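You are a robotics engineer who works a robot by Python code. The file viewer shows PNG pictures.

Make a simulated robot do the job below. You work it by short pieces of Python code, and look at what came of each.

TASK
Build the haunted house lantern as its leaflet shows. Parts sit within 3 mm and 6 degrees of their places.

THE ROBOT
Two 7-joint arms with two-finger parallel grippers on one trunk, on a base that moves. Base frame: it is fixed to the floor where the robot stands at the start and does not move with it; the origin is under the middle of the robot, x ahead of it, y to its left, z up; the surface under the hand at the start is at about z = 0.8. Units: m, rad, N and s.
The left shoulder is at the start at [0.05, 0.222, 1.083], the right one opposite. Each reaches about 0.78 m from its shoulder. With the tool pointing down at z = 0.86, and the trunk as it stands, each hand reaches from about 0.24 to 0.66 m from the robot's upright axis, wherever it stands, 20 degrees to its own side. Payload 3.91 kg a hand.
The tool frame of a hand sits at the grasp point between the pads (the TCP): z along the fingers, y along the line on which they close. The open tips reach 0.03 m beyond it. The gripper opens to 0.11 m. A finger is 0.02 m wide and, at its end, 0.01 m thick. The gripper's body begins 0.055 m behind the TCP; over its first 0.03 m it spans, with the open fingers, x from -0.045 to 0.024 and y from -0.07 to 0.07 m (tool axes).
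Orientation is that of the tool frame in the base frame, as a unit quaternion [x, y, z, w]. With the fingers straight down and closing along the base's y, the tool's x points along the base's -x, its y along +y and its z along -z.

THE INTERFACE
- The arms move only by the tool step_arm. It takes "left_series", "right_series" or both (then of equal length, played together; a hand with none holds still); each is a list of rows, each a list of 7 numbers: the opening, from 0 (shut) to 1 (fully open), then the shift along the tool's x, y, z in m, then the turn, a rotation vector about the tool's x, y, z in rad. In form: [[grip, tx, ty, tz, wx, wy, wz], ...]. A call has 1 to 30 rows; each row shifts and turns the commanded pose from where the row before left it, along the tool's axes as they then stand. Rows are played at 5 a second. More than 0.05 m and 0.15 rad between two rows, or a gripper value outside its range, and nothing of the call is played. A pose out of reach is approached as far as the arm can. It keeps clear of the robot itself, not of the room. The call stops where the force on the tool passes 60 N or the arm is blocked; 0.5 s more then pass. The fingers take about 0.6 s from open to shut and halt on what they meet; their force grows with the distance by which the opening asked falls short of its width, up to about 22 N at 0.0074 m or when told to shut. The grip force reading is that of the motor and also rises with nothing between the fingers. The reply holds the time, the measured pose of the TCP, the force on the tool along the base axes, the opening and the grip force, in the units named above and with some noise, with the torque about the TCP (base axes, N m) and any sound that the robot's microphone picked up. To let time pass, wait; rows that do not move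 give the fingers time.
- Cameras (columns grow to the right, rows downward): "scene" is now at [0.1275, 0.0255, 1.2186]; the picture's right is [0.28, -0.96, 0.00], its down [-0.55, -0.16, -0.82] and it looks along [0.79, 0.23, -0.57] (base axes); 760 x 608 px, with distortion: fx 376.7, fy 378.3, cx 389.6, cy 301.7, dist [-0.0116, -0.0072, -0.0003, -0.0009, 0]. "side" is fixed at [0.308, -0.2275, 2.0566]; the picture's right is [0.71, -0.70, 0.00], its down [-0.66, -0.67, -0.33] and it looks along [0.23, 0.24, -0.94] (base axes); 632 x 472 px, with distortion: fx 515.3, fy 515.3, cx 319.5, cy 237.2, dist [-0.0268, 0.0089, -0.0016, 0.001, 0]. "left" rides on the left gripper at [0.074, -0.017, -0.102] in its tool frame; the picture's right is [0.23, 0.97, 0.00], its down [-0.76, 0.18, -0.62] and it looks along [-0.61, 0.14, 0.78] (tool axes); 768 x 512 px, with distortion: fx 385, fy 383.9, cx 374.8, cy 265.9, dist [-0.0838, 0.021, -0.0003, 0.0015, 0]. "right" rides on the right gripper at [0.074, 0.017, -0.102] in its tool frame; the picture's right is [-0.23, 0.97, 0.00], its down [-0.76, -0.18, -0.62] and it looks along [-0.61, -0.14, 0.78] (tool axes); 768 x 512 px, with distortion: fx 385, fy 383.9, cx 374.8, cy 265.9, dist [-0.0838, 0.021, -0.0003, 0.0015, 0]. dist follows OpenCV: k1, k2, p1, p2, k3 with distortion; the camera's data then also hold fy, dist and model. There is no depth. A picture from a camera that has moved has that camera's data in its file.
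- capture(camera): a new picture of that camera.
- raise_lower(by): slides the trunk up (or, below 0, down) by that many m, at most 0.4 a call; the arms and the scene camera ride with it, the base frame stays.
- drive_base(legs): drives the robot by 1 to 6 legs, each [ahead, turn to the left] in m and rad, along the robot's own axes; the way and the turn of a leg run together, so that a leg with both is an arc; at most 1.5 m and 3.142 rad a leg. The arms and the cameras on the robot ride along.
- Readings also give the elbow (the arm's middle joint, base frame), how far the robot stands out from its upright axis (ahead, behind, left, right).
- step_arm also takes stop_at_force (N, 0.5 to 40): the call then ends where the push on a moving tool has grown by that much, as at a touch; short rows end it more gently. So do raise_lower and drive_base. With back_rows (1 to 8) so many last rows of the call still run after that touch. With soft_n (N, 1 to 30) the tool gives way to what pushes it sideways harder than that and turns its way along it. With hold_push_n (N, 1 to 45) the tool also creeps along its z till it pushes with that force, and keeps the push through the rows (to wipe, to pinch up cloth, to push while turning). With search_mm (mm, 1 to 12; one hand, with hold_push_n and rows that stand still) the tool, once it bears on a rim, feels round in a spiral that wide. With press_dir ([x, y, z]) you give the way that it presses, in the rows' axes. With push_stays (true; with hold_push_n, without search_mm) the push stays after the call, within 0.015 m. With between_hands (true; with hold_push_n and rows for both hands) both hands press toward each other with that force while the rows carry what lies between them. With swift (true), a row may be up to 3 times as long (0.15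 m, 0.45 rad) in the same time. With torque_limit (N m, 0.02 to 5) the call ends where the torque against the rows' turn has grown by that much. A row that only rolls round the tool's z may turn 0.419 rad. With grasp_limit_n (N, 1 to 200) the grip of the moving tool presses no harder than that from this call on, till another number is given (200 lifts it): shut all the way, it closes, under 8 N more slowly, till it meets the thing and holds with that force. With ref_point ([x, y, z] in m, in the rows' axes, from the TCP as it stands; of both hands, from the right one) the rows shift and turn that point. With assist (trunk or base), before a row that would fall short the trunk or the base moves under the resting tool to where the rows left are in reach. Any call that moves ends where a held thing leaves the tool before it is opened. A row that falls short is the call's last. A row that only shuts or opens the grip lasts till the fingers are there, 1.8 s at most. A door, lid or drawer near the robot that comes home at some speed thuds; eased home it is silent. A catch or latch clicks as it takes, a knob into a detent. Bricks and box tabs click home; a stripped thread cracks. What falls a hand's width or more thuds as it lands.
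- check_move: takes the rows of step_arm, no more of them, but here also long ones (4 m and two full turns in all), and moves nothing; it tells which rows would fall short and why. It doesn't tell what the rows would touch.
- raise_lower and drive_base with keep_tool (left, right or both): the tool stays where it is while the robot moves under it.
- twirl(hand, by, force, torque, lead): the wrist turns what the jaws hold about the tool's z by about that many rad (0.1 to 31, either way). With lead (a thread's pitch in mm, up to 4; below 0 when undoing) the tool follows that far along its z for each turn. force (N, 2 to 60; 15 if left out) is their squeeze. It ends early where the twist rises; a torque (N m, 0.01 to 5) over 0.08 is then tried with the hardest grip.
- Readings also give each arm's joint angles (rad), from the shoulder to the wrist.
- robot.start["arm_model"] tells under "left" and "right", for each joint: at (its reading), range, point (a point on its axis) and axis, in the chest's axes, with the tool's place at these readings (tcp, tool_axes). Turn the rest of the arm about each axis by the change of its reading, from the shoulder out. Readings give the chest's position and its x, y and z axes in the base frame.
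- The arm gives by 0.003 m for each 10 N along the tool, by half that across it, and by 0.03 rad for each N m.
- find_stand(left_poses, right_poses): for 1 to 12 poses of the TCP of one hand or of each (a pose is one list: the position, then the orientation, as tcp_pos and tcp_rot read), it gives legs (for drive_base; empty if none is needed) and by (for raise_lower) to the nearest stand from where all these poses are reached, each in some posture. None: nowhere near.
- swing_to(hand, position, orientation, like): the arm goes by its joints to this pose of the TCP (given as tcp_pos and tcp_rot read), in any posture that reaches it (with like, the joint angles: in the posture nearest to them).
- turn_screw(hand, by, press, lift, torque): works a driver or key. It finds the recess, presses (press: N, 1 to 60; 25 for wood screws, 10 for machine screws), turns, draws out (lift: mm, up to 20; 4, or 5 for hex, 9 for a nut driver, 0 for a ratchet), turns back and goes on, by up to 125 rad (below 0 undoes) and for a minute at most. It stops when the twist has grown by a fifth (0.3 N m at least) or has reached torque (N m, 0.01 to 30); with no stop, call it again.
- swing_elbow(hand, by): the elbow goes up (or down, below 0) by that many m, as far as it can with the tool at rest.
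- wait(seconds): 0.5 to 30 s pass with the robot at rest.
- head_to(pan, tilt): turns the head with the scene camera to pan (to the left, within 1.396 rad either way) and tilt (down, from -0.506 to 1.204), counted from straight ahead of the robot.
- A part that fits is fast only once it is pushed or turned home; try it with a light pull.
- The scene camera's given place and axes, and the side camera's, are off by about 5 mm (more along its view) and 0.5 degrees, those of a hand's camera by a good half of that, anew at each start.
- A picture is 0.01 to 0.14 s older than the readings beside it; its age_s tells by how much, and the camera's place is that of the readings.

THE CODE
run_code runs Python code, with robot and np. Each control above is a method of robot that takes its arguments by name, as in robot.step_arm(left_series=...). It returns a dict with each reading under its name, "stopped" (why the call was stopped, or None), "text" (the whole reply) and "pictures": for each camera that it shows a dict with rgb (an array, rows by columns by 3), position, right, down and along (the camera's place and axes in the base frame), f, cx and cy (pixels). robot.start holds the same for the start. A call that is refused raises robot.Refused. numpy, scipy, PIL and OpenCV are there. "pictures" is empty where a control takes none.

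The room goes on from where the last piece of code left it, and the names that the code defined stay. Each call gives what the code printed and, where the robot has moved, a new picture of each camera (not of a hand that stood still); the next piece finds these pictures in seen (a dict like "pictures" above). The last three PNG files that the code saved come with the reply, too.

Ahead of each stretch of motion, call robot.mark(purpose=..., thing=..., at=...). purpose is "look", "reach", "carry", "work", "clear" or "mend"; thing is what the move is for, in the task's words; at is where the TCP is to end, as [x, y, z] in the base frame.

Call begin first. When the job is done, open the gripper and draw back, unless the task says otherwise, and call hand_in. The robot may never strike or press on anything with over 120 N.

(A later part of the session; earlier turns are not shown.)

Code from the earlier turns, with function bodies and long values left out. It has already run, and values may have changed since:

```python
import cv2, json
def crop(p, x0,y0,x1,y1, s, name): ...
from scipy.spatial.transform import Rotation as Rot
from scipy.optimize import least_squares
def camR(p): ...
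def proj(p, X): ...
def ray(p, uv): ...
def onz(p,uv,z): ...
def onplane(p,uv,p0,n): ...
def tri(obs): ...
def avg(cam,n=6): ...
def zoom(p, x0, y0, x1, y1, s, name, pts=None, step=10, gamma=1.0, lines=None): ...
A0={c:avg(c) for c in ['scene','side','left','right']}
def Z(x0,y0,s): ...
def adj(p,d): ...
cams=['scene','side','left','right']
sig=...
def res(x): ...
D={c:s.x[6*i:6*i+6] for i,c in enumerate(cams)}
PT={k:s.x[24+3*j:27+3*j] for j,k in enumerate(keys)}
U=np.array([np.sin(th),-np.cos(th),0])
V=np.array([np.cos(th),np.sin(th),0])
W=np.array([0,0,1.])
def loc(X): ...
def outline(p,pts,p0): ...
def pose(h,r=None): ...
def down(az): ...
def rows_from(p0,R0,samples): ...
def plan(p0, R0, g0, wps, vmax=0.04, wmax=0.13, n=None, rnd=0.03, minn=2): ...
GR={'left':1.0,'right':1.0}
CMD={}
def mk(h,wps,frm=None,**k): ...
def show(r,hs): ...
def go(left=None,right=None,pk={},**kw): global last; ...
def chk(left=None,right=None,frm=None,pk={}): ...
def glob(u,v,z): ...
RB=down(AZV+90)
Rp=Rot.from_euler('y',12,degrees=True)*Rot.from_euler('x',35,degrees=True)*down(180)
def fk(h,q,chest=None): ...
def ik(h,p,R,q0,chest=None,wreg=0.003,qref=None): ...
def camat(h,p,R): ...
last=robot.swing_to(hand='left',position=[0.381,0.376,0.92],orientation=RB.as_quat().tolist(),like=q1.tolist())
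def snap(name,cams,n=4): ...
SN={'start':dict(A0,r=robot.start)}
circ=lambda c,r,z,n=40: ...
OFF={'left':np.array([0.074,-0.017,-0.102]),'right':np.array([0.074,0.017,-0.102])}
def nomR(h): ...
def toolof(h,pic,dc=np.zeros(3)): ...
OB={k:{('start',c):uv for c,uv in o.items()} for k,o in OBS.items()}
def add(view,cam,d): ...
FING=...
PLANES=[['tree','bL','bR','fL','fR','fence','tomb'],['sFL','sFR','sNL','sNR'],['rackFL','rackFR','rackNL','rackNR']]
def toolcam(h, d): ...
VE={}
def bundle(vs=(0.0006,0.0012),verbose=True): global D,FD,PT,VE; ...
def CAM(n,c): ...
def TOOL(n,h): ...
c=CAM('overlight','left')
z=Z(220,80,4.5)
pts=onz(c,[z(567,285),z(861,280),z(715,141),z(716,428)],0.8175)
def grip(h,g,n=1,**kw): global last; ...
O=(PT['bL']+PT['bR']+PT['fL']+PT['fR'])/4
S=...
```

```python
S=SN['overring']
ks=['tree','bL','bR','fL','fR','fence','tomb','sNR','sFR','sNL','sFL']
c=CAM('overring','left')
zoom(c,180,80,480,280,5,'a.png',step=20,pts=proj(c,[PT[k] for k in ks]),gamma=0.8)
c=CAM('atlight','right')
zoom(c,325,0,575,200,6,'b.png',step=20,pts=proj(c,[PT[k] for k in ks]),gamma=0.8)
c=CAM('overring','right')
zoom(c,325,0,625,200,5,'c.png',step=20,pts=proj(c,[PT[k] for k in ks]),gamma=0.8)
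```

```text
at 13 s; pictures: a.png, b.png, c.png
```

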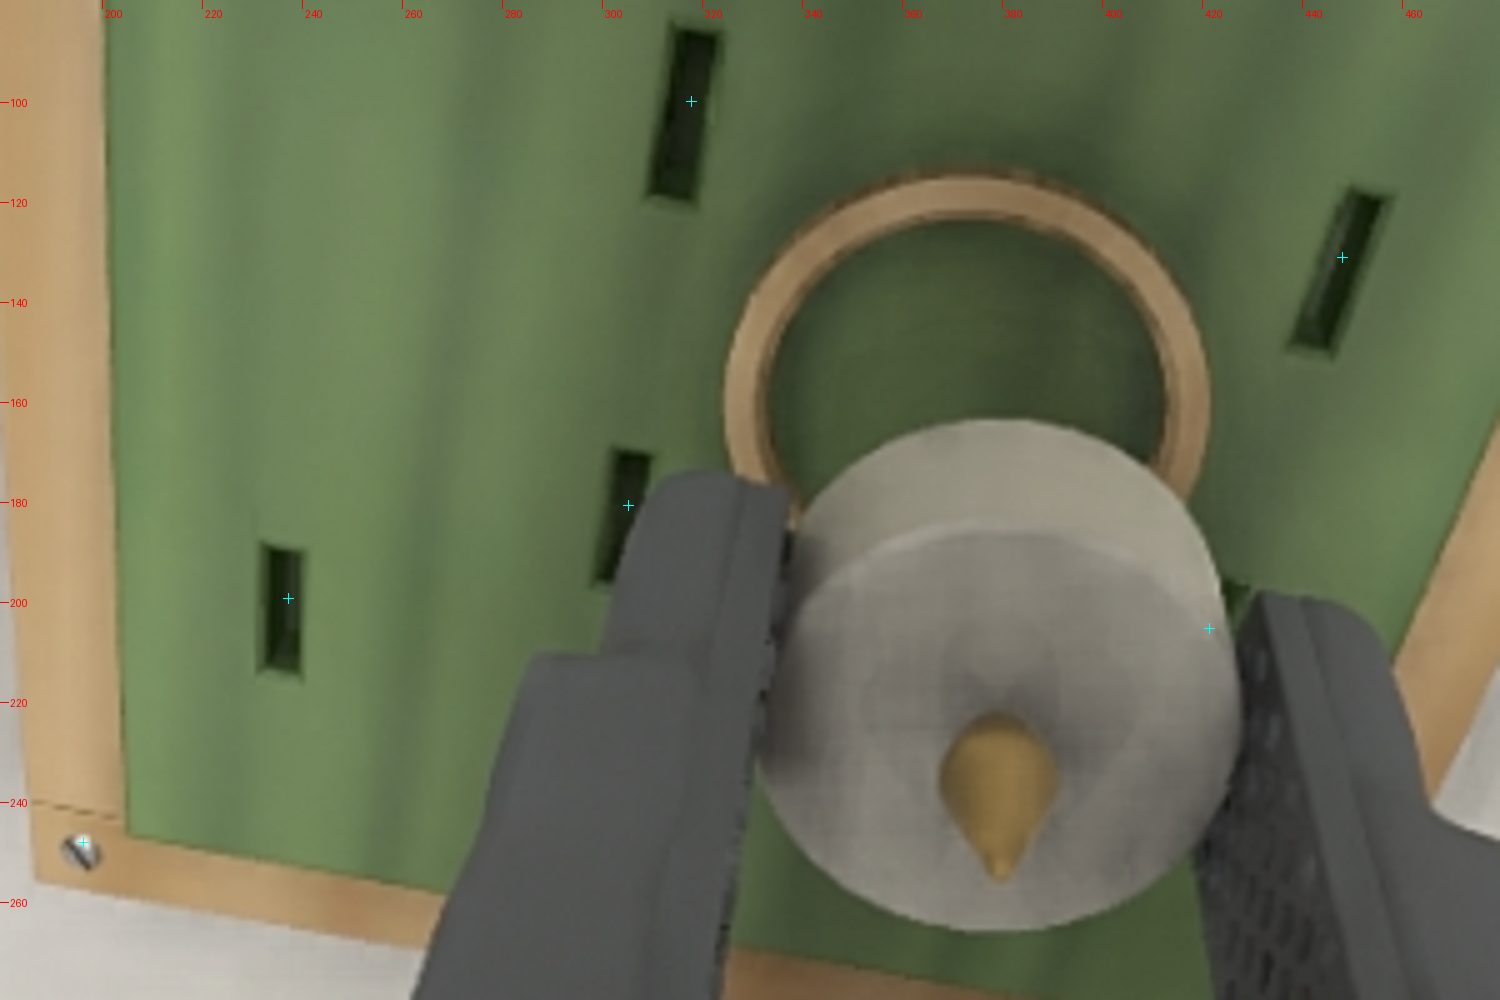

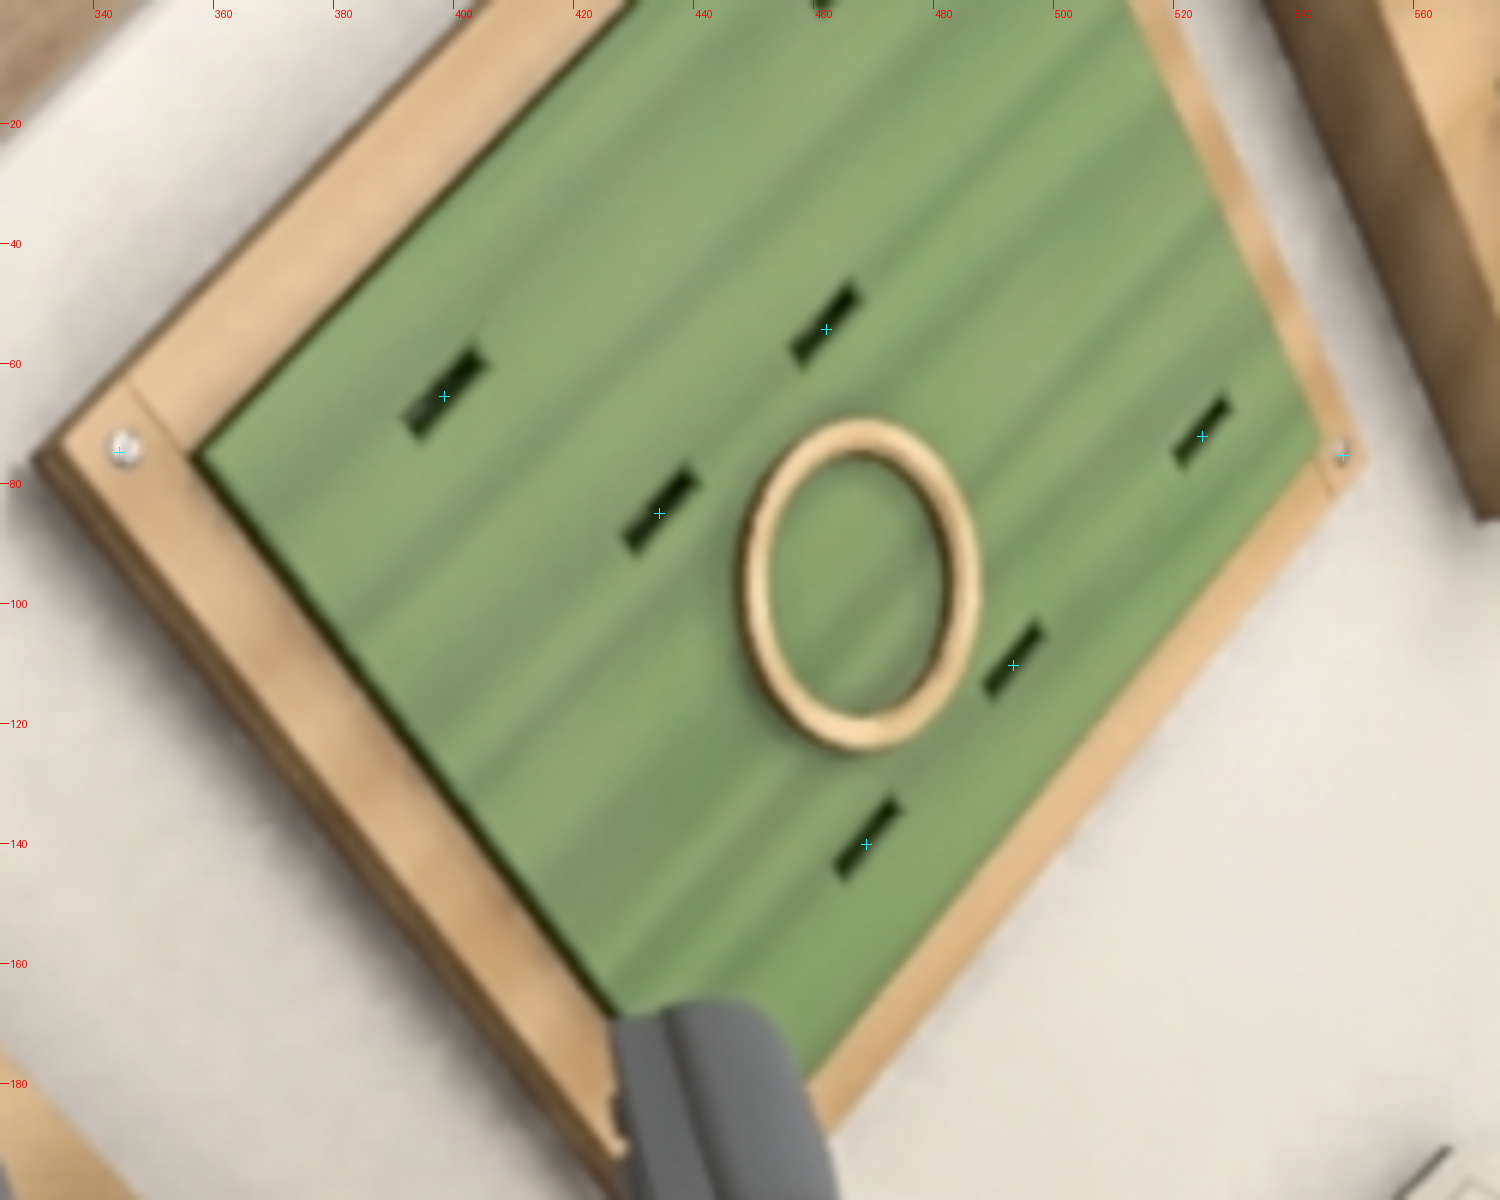

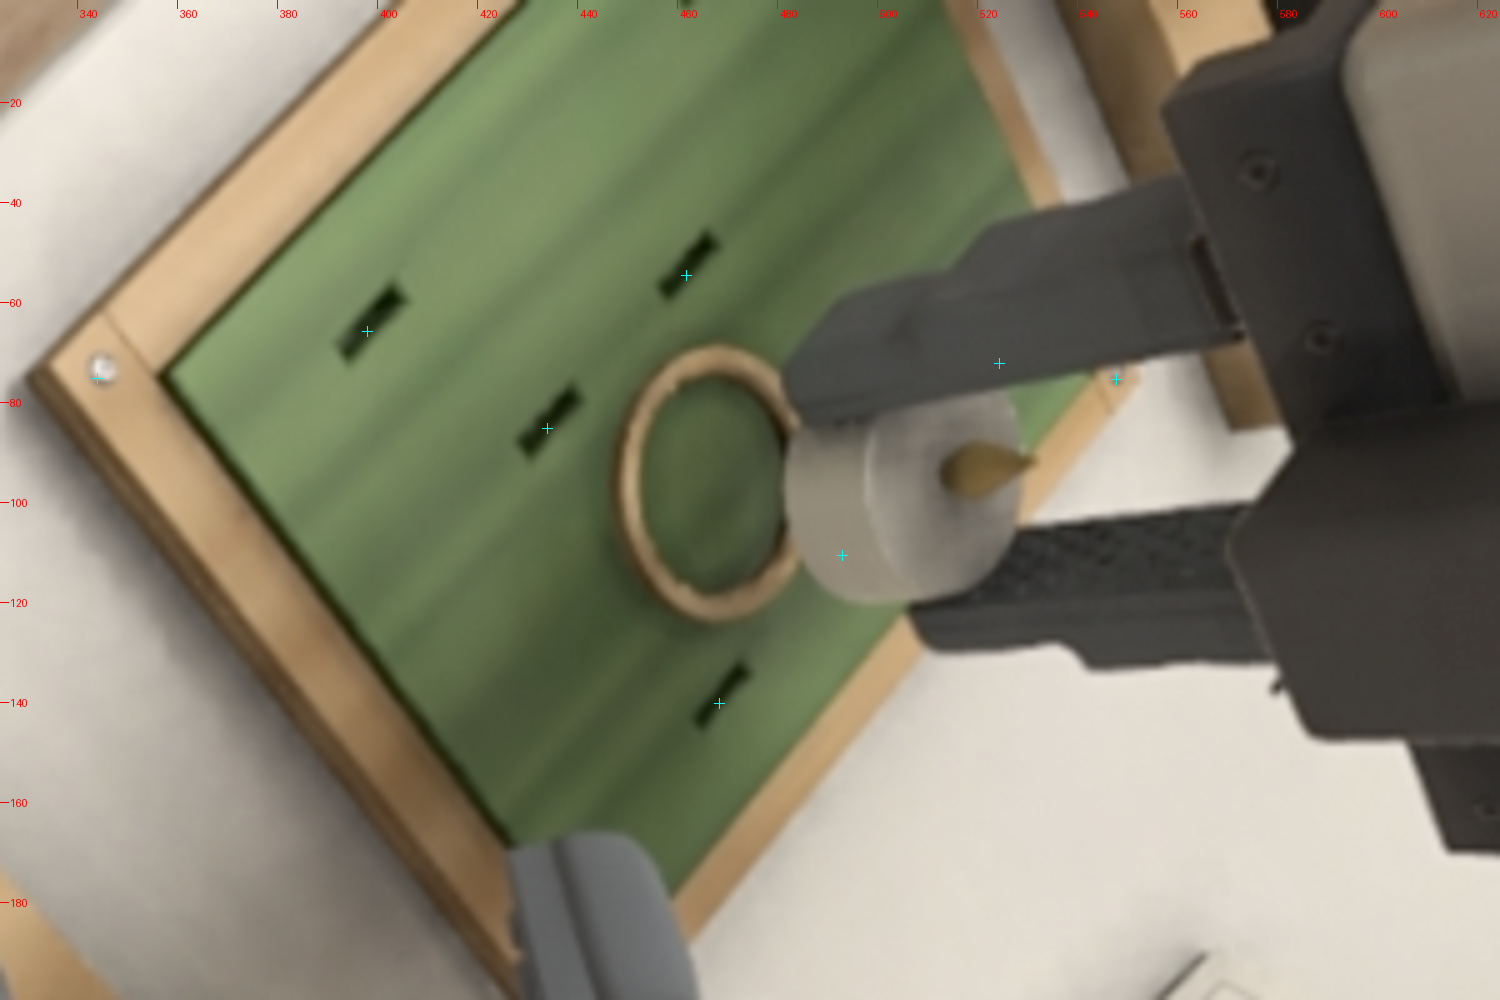

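```python
from scipy import ndimage as ndi
def rect(c,p0,ax,ay,hx,hy,res=0.0001):
    # rectified patch on a plane; returns image (rows = +ay downwards)
    xs=np.arange(-hx,hx+res/2,res); ys=np.arange(-hy,hy+res/2,res); gx,gy=np.meshgrid(xs,ys)
    X=np.array(p0)+gx.reshape(-1,1)*ax+gy.reshape(-1,1)*ay; uv=proj(c,X).astype(np.float32)
    return cv2.remap(c['rgb'],uv[:,0].reshape(gx.shape),uv[:,1].reshape(gx.shape),cv2.INTER_CUBIC),xs,ys
def slot(c,k,dbg=False):
    L=0.0125 if k=='fence' else 0.0075
    p=PT[k].copy()
    for it in range(2):
        im,xs,ys=rect(c,p,U,V,L+0.0035,0.0052); g=im[...,1].astype(float)
        bg=np.median(np.r_[g[:8].ravel(),g[-8:].ravel()]); fg=np.percentile(g,12)
        m=g<fg+0.6*(bg-fg); lab,n=ndi.label(m)
        if n==0: return None
        i=np.argmax(ndi.sum(m,lab,range(1,n+1)))+1; m=ndi.binary_fill_holes(lab==i)
        yy,xx=np.nonzero(m); p=p+U*xs[xx].mean()+V*ys[yy].mean()
    sz=(np.std(xs[xx])*12**.5*1000,np.std(ys[yy])*12**.5*1000)
    if dbg: print(k,np.round(sz,2),np.round(loc(p)[0]-loc(PT[k])[0],4))
    return proj(c,p)[0]
SL=['tree','bL','bR','fL','fR','fence','tomb']
def addslots(n,cam,ks,dbg=True):
    c=CAM(n,cam); add(n,cam,{k:slot(c,k,dbg) for k in ks})
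addslots('overring','left',['bL','fL','tomb'])
add('overring','left',{'sNR':Z(180,80,5)(81,853)})
addslots('atlight','right',['tree','bL','bR','fL','fR','tomb'])
add('atlight','right',{'sNR':Z(325,0,6)(125,448),'sFL':Z(325,0,6)(1342,452)})
addslots('overring','right',['bR','fL','fR','tomb'])
add('overring','right',{'sNR':Z(325,0,5)(102,369)})
addslots('start','right',['bR','fL','fR','tomb','fence'])
addslots('start','left',SL)
addslots('start','scene',SL)
addslots('overring','scene',['tree','fL','fR','fence','tomb'])
add('atlight','left',{'flame':Z(260,130,5)(597,627)})
OB['flameH']={('overring','left'):Z(180,80,5)(1001,877),('overring','right'):Z(325,0,5)(1036,462)}
bundle(vs=(0.0008,0.0015))
O=(PT['bL']+PT['bR']+PT['fL']+PT['fR'])/4
d=PT['sFR']-PT['sFL']+PT['sNR']-PT['sNL']; th=np.arctan2(d[0],-d[1]); AZV=np.degrees(th); print(AZV,O)
U=np.array([np.sin(th),-np.cos(th),0]); V=np.array([np.cos(th),np.sin(th),0])
for k in SL+['flameH','flame','sFL','sFR','sNL','sNR']: print(k,loc(PT[k])*1000)
p,R=TOOL('overring','left'); print(loc(p)*1000,R.as_matrix(),R.inv().apply(PT['flameH']-p))
c=CAM('overring','left'); z=Z(180,80,5)
print(loc(onz(c,[z(724,405),z(1211,402),z(757,405),z(1178,402),z(965,175),z(965,215)],O[2]+0.003))*1000)
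```

```text
bL [15.78  4.76] [0.0017 0.0002 0.    ]
fL [15.84  4.73] [ 0.0015 -0.0005  0.    ]
tomb [15.08  4.57] [ 0.0017 -0.0007  0.    ]
tree [15.45  4.21] [-0.0005 -0.0007  0.    ]
bL [15.6   4.42] [-0.0004 -0.0006  0.    ]
bR [16.17  4.53] [-0.0007 -0.0007  0.    ]
fL [16.2  4.4] [-0.0005 -0.0005  0.    ]
fR [15.73  4.33] [-0.0005 -0.0003  0.    ]
tomb [15.25  4.31] [-0.0006 -0.0003  0.    ]
bR [16.43  4.3 ] [-0.0012 -0.0011  0.    ]
fL [16.1   4.41] [-0.0016 -0.0008  0.    ]
fR [15.82  4.43] [-0.0013 -0.0005  0.    ]
tomb [15.19  4.3 ] [-0.0016 -0.0006  0.    ]
bR [15.42  4.71] [-0.0002  0.0001  0.    ]
fL [15.81  4.45] [ 0.0002 -0.0001  0.    ]
fR [15.48  4.34] [-0.0001  0.0001  0.    ]
tomb [15.19  4.39] [ 0.0001 -0.0001  0.    ]
fence [25.56  4.29] [ 0.0001 -0.0001  0.    ]
tree [15.57  4.25] [0.0003 0.0003 0.    ]
bL [15.3   4.51] [0.0005 0.0002 0.    ]
bR [15.86  4.63] [0.0001 0.     0.    ]
fL [15.96  4.96] [0.0001 0.     0.    ]
fR [15.43  4.81] [0.0001 0.0002 0.    ]
fence [25.87  4.94] [0.0004 0.0002 0.    ]
tomb [15.45  4.58] [-0.0001  0.      0.    ]
tree [15.11  4.48] [-0.0002 -0.0002  0.    ]
bL [15.28  4.69] [0.0002 0.0001 0.    ]
bR [16.22  4.7 ] [-0.0001 -0.0001  0.    ]
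fL [16.13  4.81] [ 0.0002 -0.0002  0.    ]
fR [16.01  4.28] [ 0.     -0.0003  0.    ]
fence [25.29  4.2 ] [-0.0001 -0.0004  0.    ]
tomb [15.    4.45] [ 0.0001 -0.0004  0.    ]
tree [15.09  4.38] [0.0001 0.     0.    ]
fL [16.09  4.51] [ 0.0002 -0.0002  0.    ]
fR [15.98  4.62] [ 0.0002 -0.0001  0.    ]
fence [25.4   4.38] [-0.0003 -0.0003  0.    ]
tomb [15.4   4.19] [ 0.0001 -0.0002  0.    ]
('start', 'scene') rms 0.17 []
('start', 'right') rms 0.13 []
('start', 'left') rms 0.13 []
('start', 'side') rms 0.22 []
('atlight', 'right') rms 0.1 []
('overring', 'left') rms 0.08 []
('overring', 'right') rms 0.15 []
('overring', 'scene') rms 0.1 []
('overlight', 'left') rms 0.05 []
('atlight', 'left') rms 0.01 []
left fing [[0.0, 0.0], [-0.1, 0.1], [0.2, -0.2], [-0.2, 0.1]]
right fing [[-0.1, -0.0], [0.2, 0.3], [0.0, 0.2], [-0.2, -0.6]]
cost 29.499188740434903 FD [-0.0004 -0.0002  0.0004]
scene [ 0.4843  2.1034  3.3004 -9.8393  4.5365 -7.9289]
side [ 0.6603 -1.1859 -1.3695 -2.0515  9.5368  2.0506]
left [-2.4536 -0.5458  1.288   1.0163  4.0577 -0.7713]
right [-2.306   1.7732 -0.0361 -2.3667  5.0362 -2.8022]
('atlight', 'left') [ 0.  -0.3 -0.   0.1  0.  -0. ]
('atlight', 'right') [ 0.2  0.1 -0.5  0.   0.4  0.4]
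('overlight', 'left') [-0.3  0.3  0.3 -0.2 -0.3 -0. ]
('overring', 'left') [ 0.1 -1.1 -0.   0.3  0.3 -0.2]
('overring', 'right') [ 0.1  0.6 -0.1 -0.5  0.1  0.1]
('overring', 'scene') [ 0.   0.   0.1  0.  -0.1 -0. ]
('start', 'left') [-0.4 -0.   0.1  0.4  0.3  0.5]
('start', 'right') [ 0.3  0.  -0.2  0.   0.6  0.3]
21.31447979477641 [0.5085 0.0444 0.8147]
tree [[-74.6757  29.9348 814.7053]]
bL [[-19.7123  30.1018 814.712 ]]
bR [[ 19.8263  29.8117 814.6902]]
fL [[-19.9219 -29.9271 814.7143]]
fR [[ 19.8079 -29.9864 814.6829]]
fence [[-57.8463 -62.8936 814.6934]]
tomb [[ 37.7276 -62.9843 814.6978]]
flameH [[  3.0071   2.7901 885.0506]]
flame [[-351.8899    2.3685  832.3762]]
sFL [[-105.2433   56.4762  811.2016]]
sFR [[ 77.2583  56.3625 811.2052]]
sNL [[-105.071   -86.4355  811.1938]]
sNR [[ 77.2493 -86.3218 811.1929]]
[[  1.9054   2.6601 886.7072]] [[-0.3676  0.93    0.005 ]
 [ 0.93    0.3676  0.0022]
 [ 0.0003  0.0054 -1.    ]] [-0.0011  0.0001  0.0017]
[[  4.3152 -22.1448 817.6999]
 [ -6.37    21.8476 817.6999]
 [  3.6262 -19.1508 817.6999]
 [ -5.6474  18.8598 817.6999]
 [-21.4174  -5.2389 817.6999]
 [-18.0215  -4.4298 817.6999]]
at 13 s; pictures: none, as the robot has not moved
```

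```python
RB=down(AZV+90)
p,R=TOOL('overring','left'); CMD['left']=(p,R)
t=p-U*0.003-V*0.0028
go(left=[(t-W*0.018,R,0),(t-W*0.041,R,0)],pk=dict(vmax=0.006,rnd=0.004),stop_at_force=3)
S=snap('lightdown',['left','right'],3)
addslots('lightdown','right',['fL','fR','tomb'])
c=CAM('lightdown','right')
zoom(c,400,20,560,160,8,'a.png',step=20,gamma=0.8)
print(loc(TOOL('lightdown','left')[0]))
```

```text
left pos [0.5072 0.0458 0.8524] loc [ -1.7  -0.7 852.4] az 111.51 z [ 0.0039  0.0022 -1.    ] w 0.0341 gf 13.2 F [-0.4, 0.0, 0.2]  T [0.04, 0.01, 0.0] q [1.45, 0.267, -1.534, 1.297, 1.452, -1.543, -0.166]
t 15.7 stopped stopped in row 9 (left hand): the force on the tool changed by as much as was asked; the commanded pose now lies on the row's line, as far along as the tool got chest [0.0001, 0.0003, 1.0875] ["left joints allow a turn about the tool's z of: [2.793, -3.142]", "stopped in row 9 (left hand): the force on the tool changed by as much as was asked; the commanded pose now lies on the row's line, as far along as the tool got"]
left cam in tool [ 0.0744 -0.0168 -0.1023] [-0.6068  0.1424  0.782 ] fk-reading [-0.0004 -0.0002  0.0006]
right cam in tool [ 0.0755  0.0163 -0.1002] [-0.6065 -0.1426  0.7822] fk-reading [-0.0013  0.0003  0.0001]
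fL [16.4   4.45] [-0.0007 -0.0005  0.    ]
fR [15.7  4.2] [-0.0004 -0.0006  0.    ]
tomb [15.19  4.24] [-0.0008 -0.0006  0.    ]
[[-0.0021 -0.0003  0.8527]]
at 16 s; pictures: scene, left, side, a.png
```

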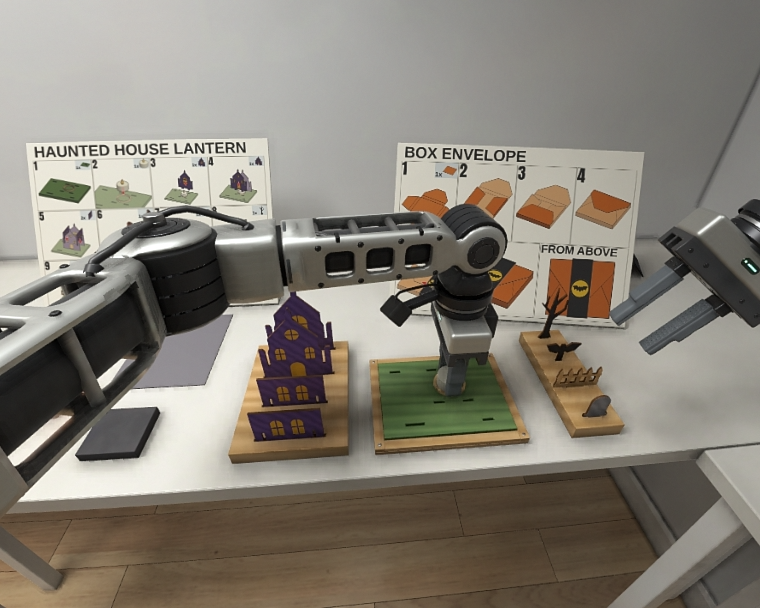

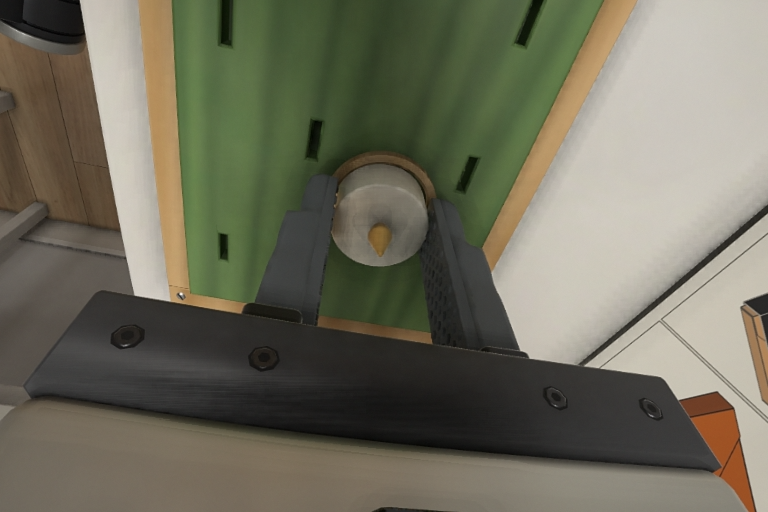

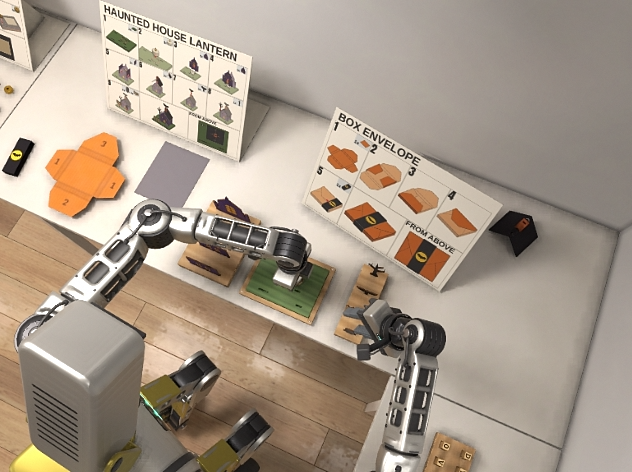

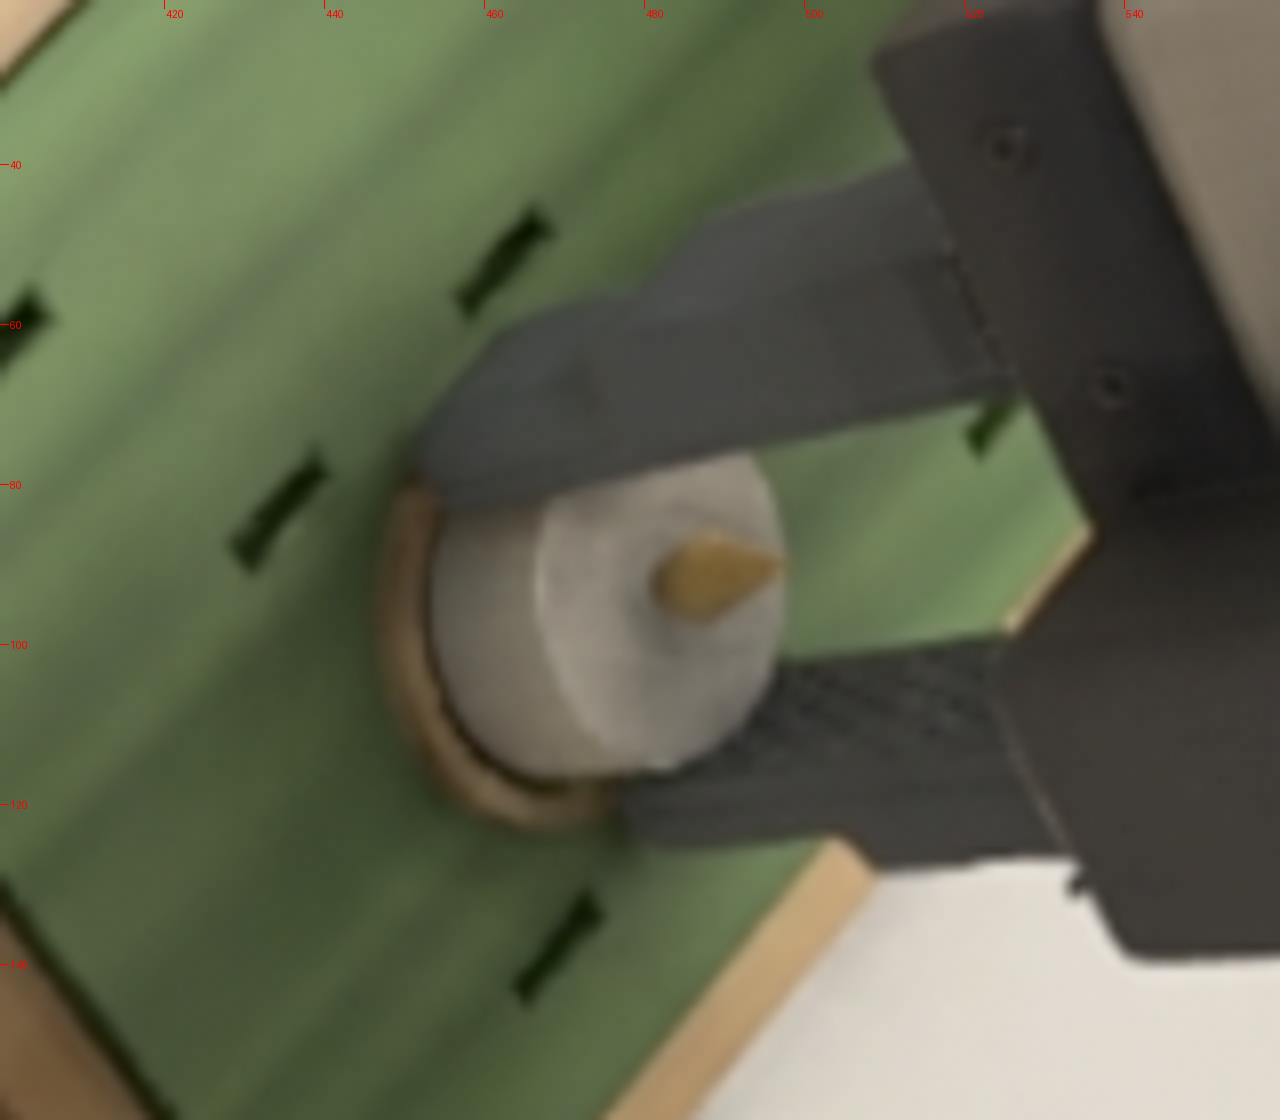

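```python
addslots('lightdown','left',['bL','fL','tomb'])
OB['flameD']={('lightdown','left'):OB['flameH'][('overring','left')],('lightdown','right'):Z(400,20,8)(783,563)}
bundle(vs=(0.0008,0.0015),verbose=False)
print(loc(PT['flameD'])*1000,loc(PT['flame'])*1000,loc(TOOL('lightdown','left')[0])*1000,VE[('lightdown','left')],PT['sheetNR'])
c=CAM('lightdown','left')
zoom(c,290,110,490,280,7,'a.png',step=20,gamma=0.8,lines=[proj(c,circ(O,0.019,0.8177)),proj(c,circ(O,0.0225,0.8177))])
```

```text
bL [15.72  4.65] [-0.0005  0.0006  0.    ]
fL [15.5   4.66] [-0.0007  0.0005  0.    ]
tomb [14.63  4.14] [-0.0014  0.0007  0.    ]
[[ -0.6192  -0.6922 851.2689]] [[-351.9481    2.4233  832.4302]] [[ -1.7418  -0.8107 852.9274]] [-0.0005  0.0003  0.     -0.0006 -0.0001 -0.0011] [0.418  0.3886 0.8002]
at 16 s; pictures: a.png
```

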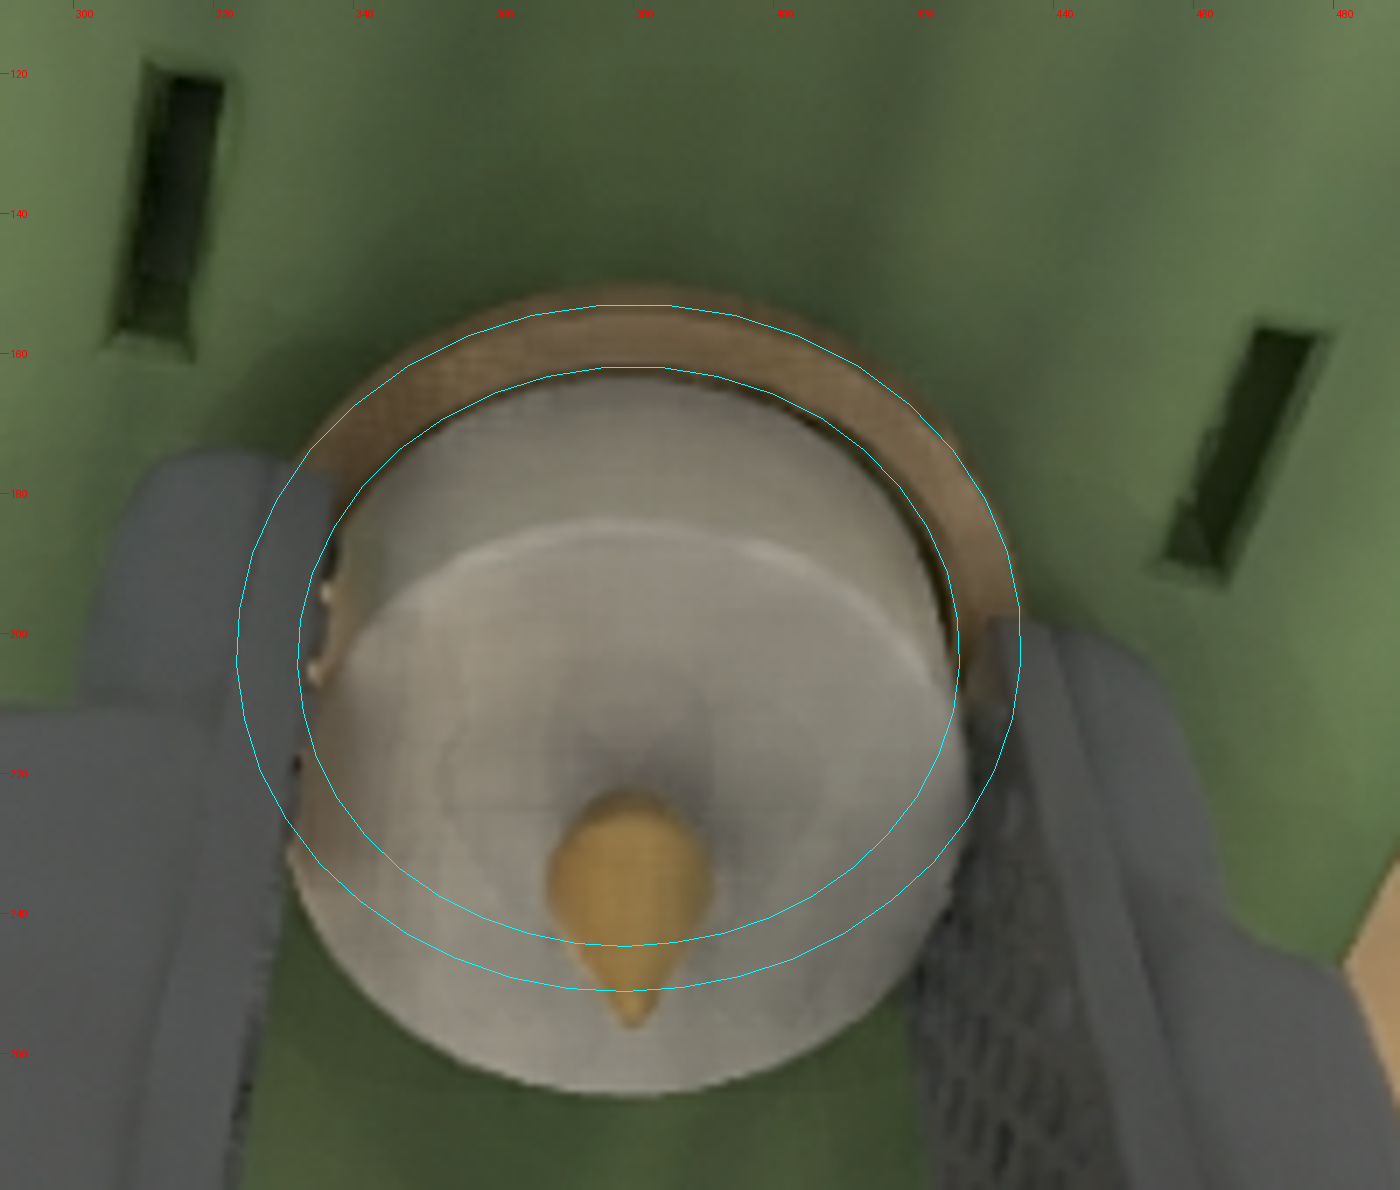

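```python
p,R=TOOL('lightdown','left'); CMD['left']=(p,R)
t=p+U*0.0007+V*0.0008
go(left=[(t+W*0.0002,R,0),(t-W*0.0055,R,0)],pk=dict(vmax=0.0012,rnd=0.0),stop_at_force=3)
S=snap('lightdown2',['left','right'],3)
c=CAM('lightdown2','left')
zoom(c,290,110,490,280,7,'a.png',step=20,gamma=0.8)
zoom(CAM('lightdown2','right'),400,20,560,160,8,'b.png',step=20,gamma=0.8)
print(loc(TOOL('lightdown2','left')[0]))
```

```text
left pos [0.5073 0.0466 0.8493] loc [ -2.4  -0.3 849.3] az 111.51 z [ 0.0039  0.0022 -1.    ] w 0.0341 gf 12.7 F [-0.2, 0.3, 0.1]  T [0.01, 0.03, 0.03] q [1.447, 0.267, -1.536, 1.293, 1.449, -1.539, -0.168]
t 17.6 stopped stopped in row 7 (left hand): the force on the tool changed by as much as was asked; the commanded pose now lies on the row's line, as far along as the tool got chest [0.0001, 0.0003, 1.0875] ["left joints allow a turn about the tool's z of: [2.793, -3.142]", "stopped in row 7 (left hand): the force on the tool changed by as much as was asked; the commanded pose now lies on the row's line, as far along as the tool got"]
left cam in tool [ 0.074  -0.0176 -0.1024] [-0.6072  0.1422  0.7817] fk-reading [ 0.0004 -0.0003  0.0016]
right cam in tool [ 0.0754  0.0162 -0.1003] [-0.6065 -0.1426  0.7822] fk-reading [-0.0012  0.0003  0.0001]
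[[-0.0024 -0.0008  0.8498]]
at 18 s; pictures: scene, side, a.png, b.png
```

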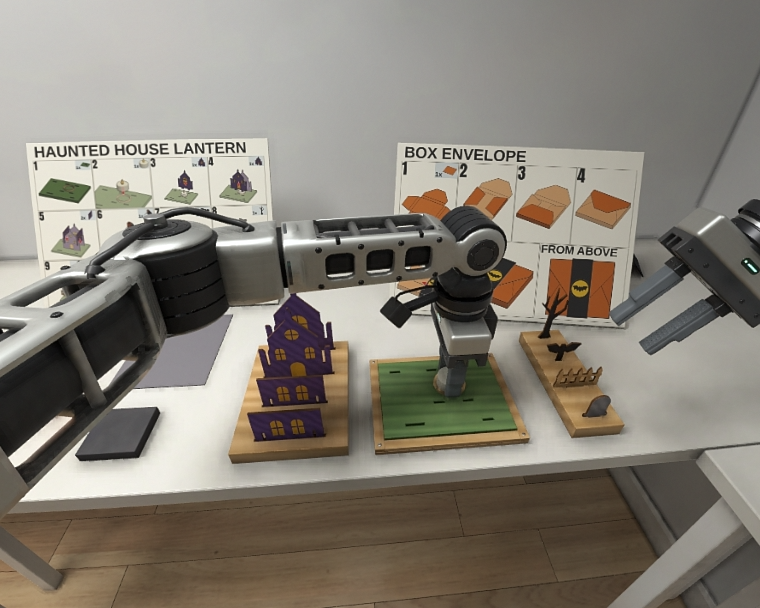

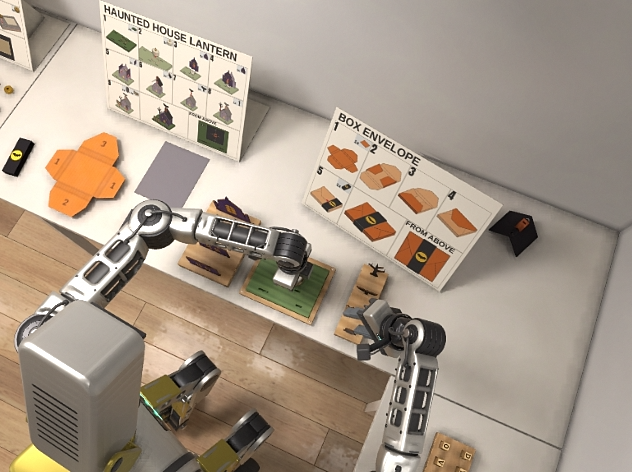

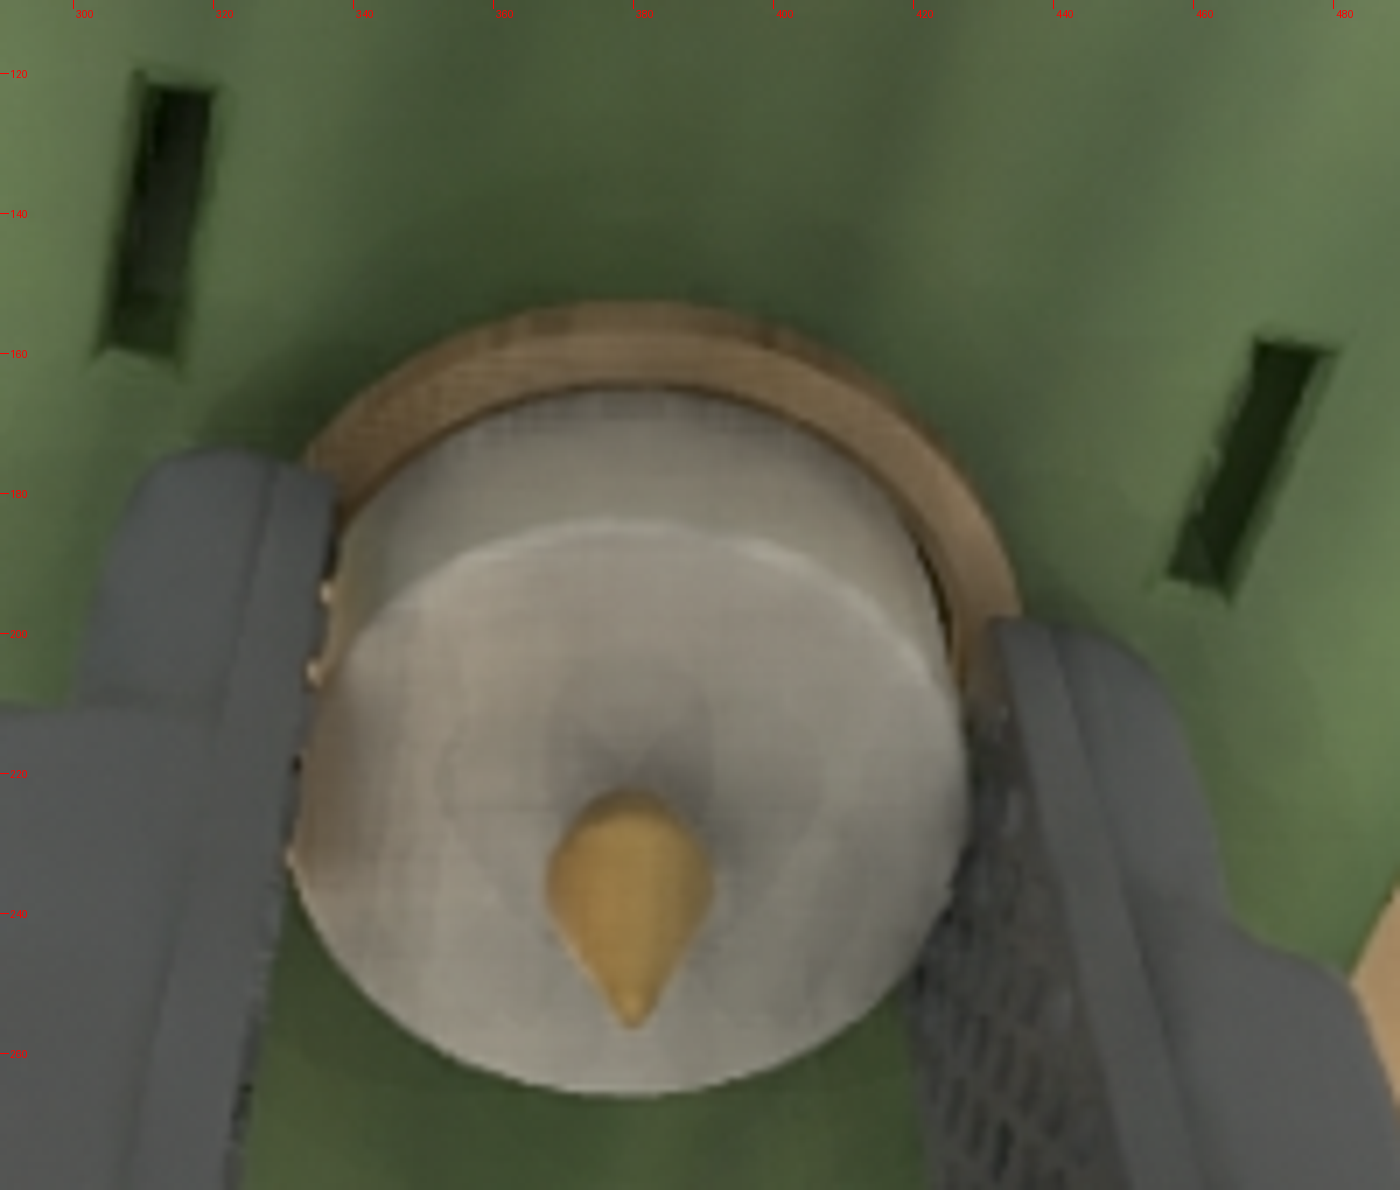

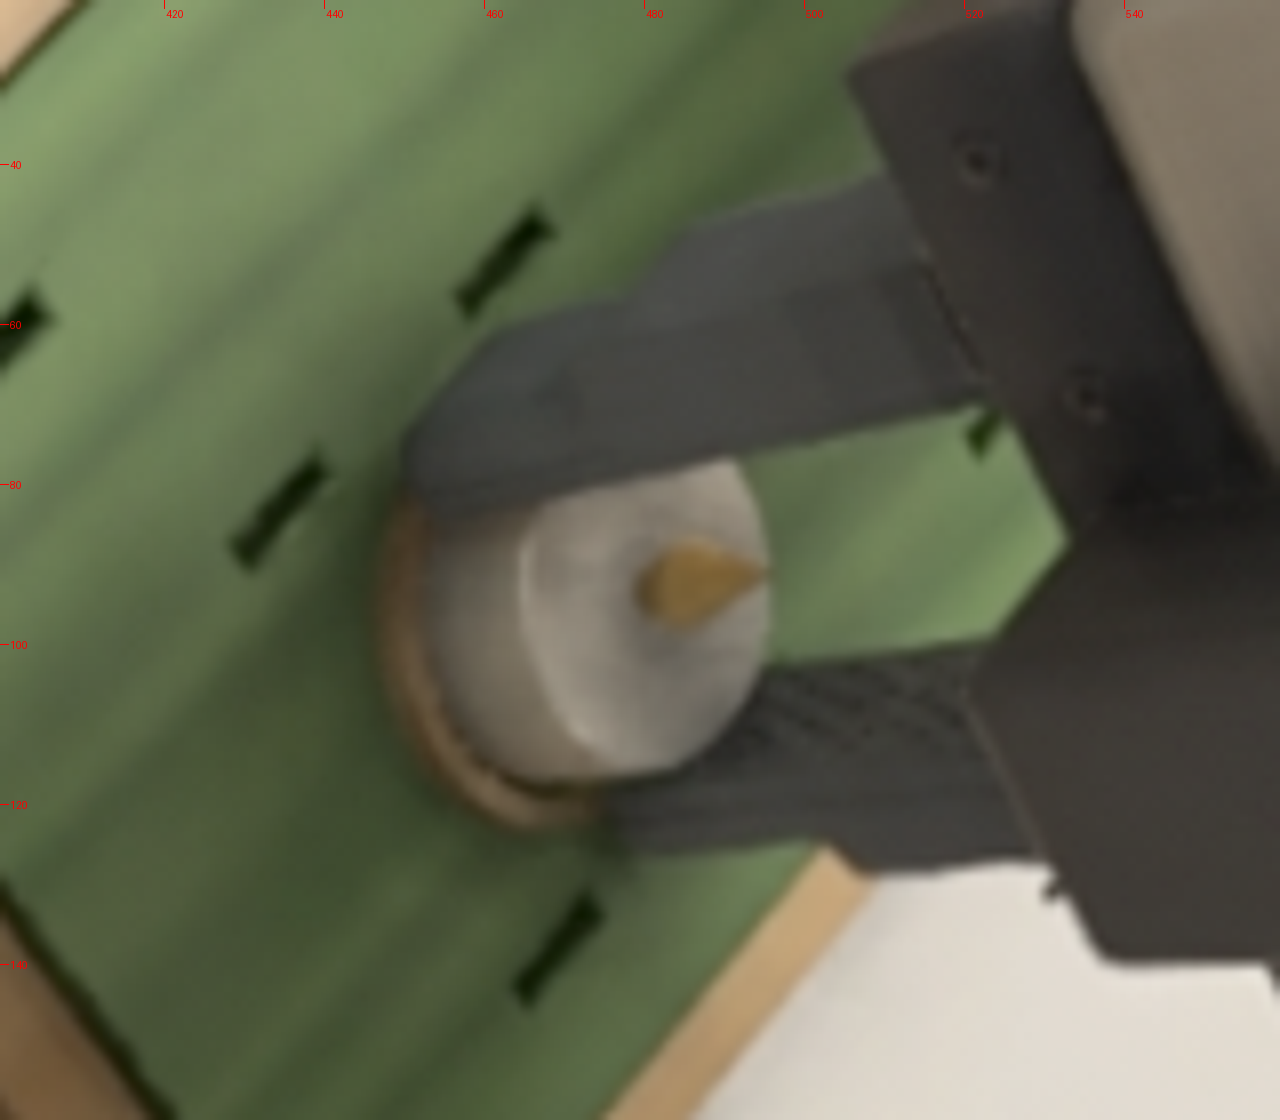

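```python
addslots('lightdown2','left',['bL','fL','tomb'],False); bundle(vs=(0.0008,0.0015),verbose=False)
for k in ['backTip','frontTip','s2L','s2R','s1L','rackFL','rackNL','rackNR','rackFR']: print(k,loc(PT[k])*1000)
p,R=TOOL('lightdown2','left'); CMD['left']=(p,R); print(R.as_matrix())
robot.mark(purpose='clear',thing='tea light',at=(p+W*0.06).tolist())
grip('left',0.45)
b=loc(PT['backTip'])[0]
robot.mark(purpose='reach',thing='back wall',at=glob(b[0],b[1],0.905).tolist())
go(left=[(p+W*0.06,R,0.45),(glob(-0.13,b[1]*0.8,0.985),RB,0.35),(glob(b[0],b[1],0.98),RB,0.3)],pk=dict(vmax=0.035,rnd=0.04))
S=snap('overback',['left','right','scene'],4)
p,R=TOOL('overback','left'); print(loc(p)*1000,R.as_matrix())
c=CAM('overback','left')
zoom(c,220,0,500,280,5,'a.png',step=20,gamma=0.8,pts=proj(c,[PT[k] for k in ['backTip','frontTip','rackFL','rackFR']]))
```

```text
backTip [[-213.641    84.3653  937.6506]]
frontTip [[-213.6553   32.5782  937.5745]]
s2L [[-255.4857  -20.0129  867.6299]]
s2R [[-172.5649  -20.3791  867.385 ]]
s1L [[-253.8283  -73.7811  869.1102]]
rackFL [[-283.4927   99.5678  818.6002]]
rackNL [[-282.9936  -89.778   818.5915]]
rackNR [[-143.1985  -90.0128  818.6008]]
rackFR [[-143.9875   98.9798  818.6003]]
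[[-0.3667  0.9303  0.0053]
 [ 0.9303  0.3667  0.0019]
 [-0.0001  0.0057 -1.    ]]
left pos [0.5073 0.0467 0.8492] loc [ -2.5  -0.3 849.2] az 111.51 z [ 0.0039  0.0022 -1.    ] w 0.0497 gf 0.0 F [-0.1, -0.6, 0.0] [-0.33, 0.35, 0.18] T [-0.01, 0.01, 0.0] q [1.447, 0.267, -1.536, 1.295, 1.449, -1.539, -0.168]
t 18.1 stopped None chest [0.0001, 0.0003, 1.0876] ["left joints allow a turn about the tool's z of: [2.793, -3.142]"]
left pos [0.5115 0.2759 0.9793] loc [-214.5   86.9  979.3] az 111.19 z [-0.0023 -0.0033 -1.    ] w 0.0339 gf 0.0 F [-0.5, 0.7, 0.4]  T [-0.01, -0.02, 0.02] q [1.648, 0.798, -1.408, 1.408, 1.593, -1.794, -0.585]
t 20.8 stopped None chest [-0.0008, -0.0002, 1.0855] ["left joints allow a turn about the tool's z of: [2.269, -3.491]"]
left cam in tool [ 0.0719 -0.0174 -0.1027] [-0.6074  0.1397  0.782 ] fk-reading [-0.0009 -0.0013  0.0009]
right cam in tool [ 0.0754  0.0162 -0.1002] [-0.6066 -0.1426  0.7821] fk-reading [-0.0027  0.0001 -0.0006]
[[-212.3999   86.34    980.0146]] [[-0.3602  0.9329 -0.003 ]
 [ 0.9329  0.3602 -0.0038]
 [-0.0025 -0.0042 -1.    ]]
at 21 s; pictures: scene, left, side, a.png
```

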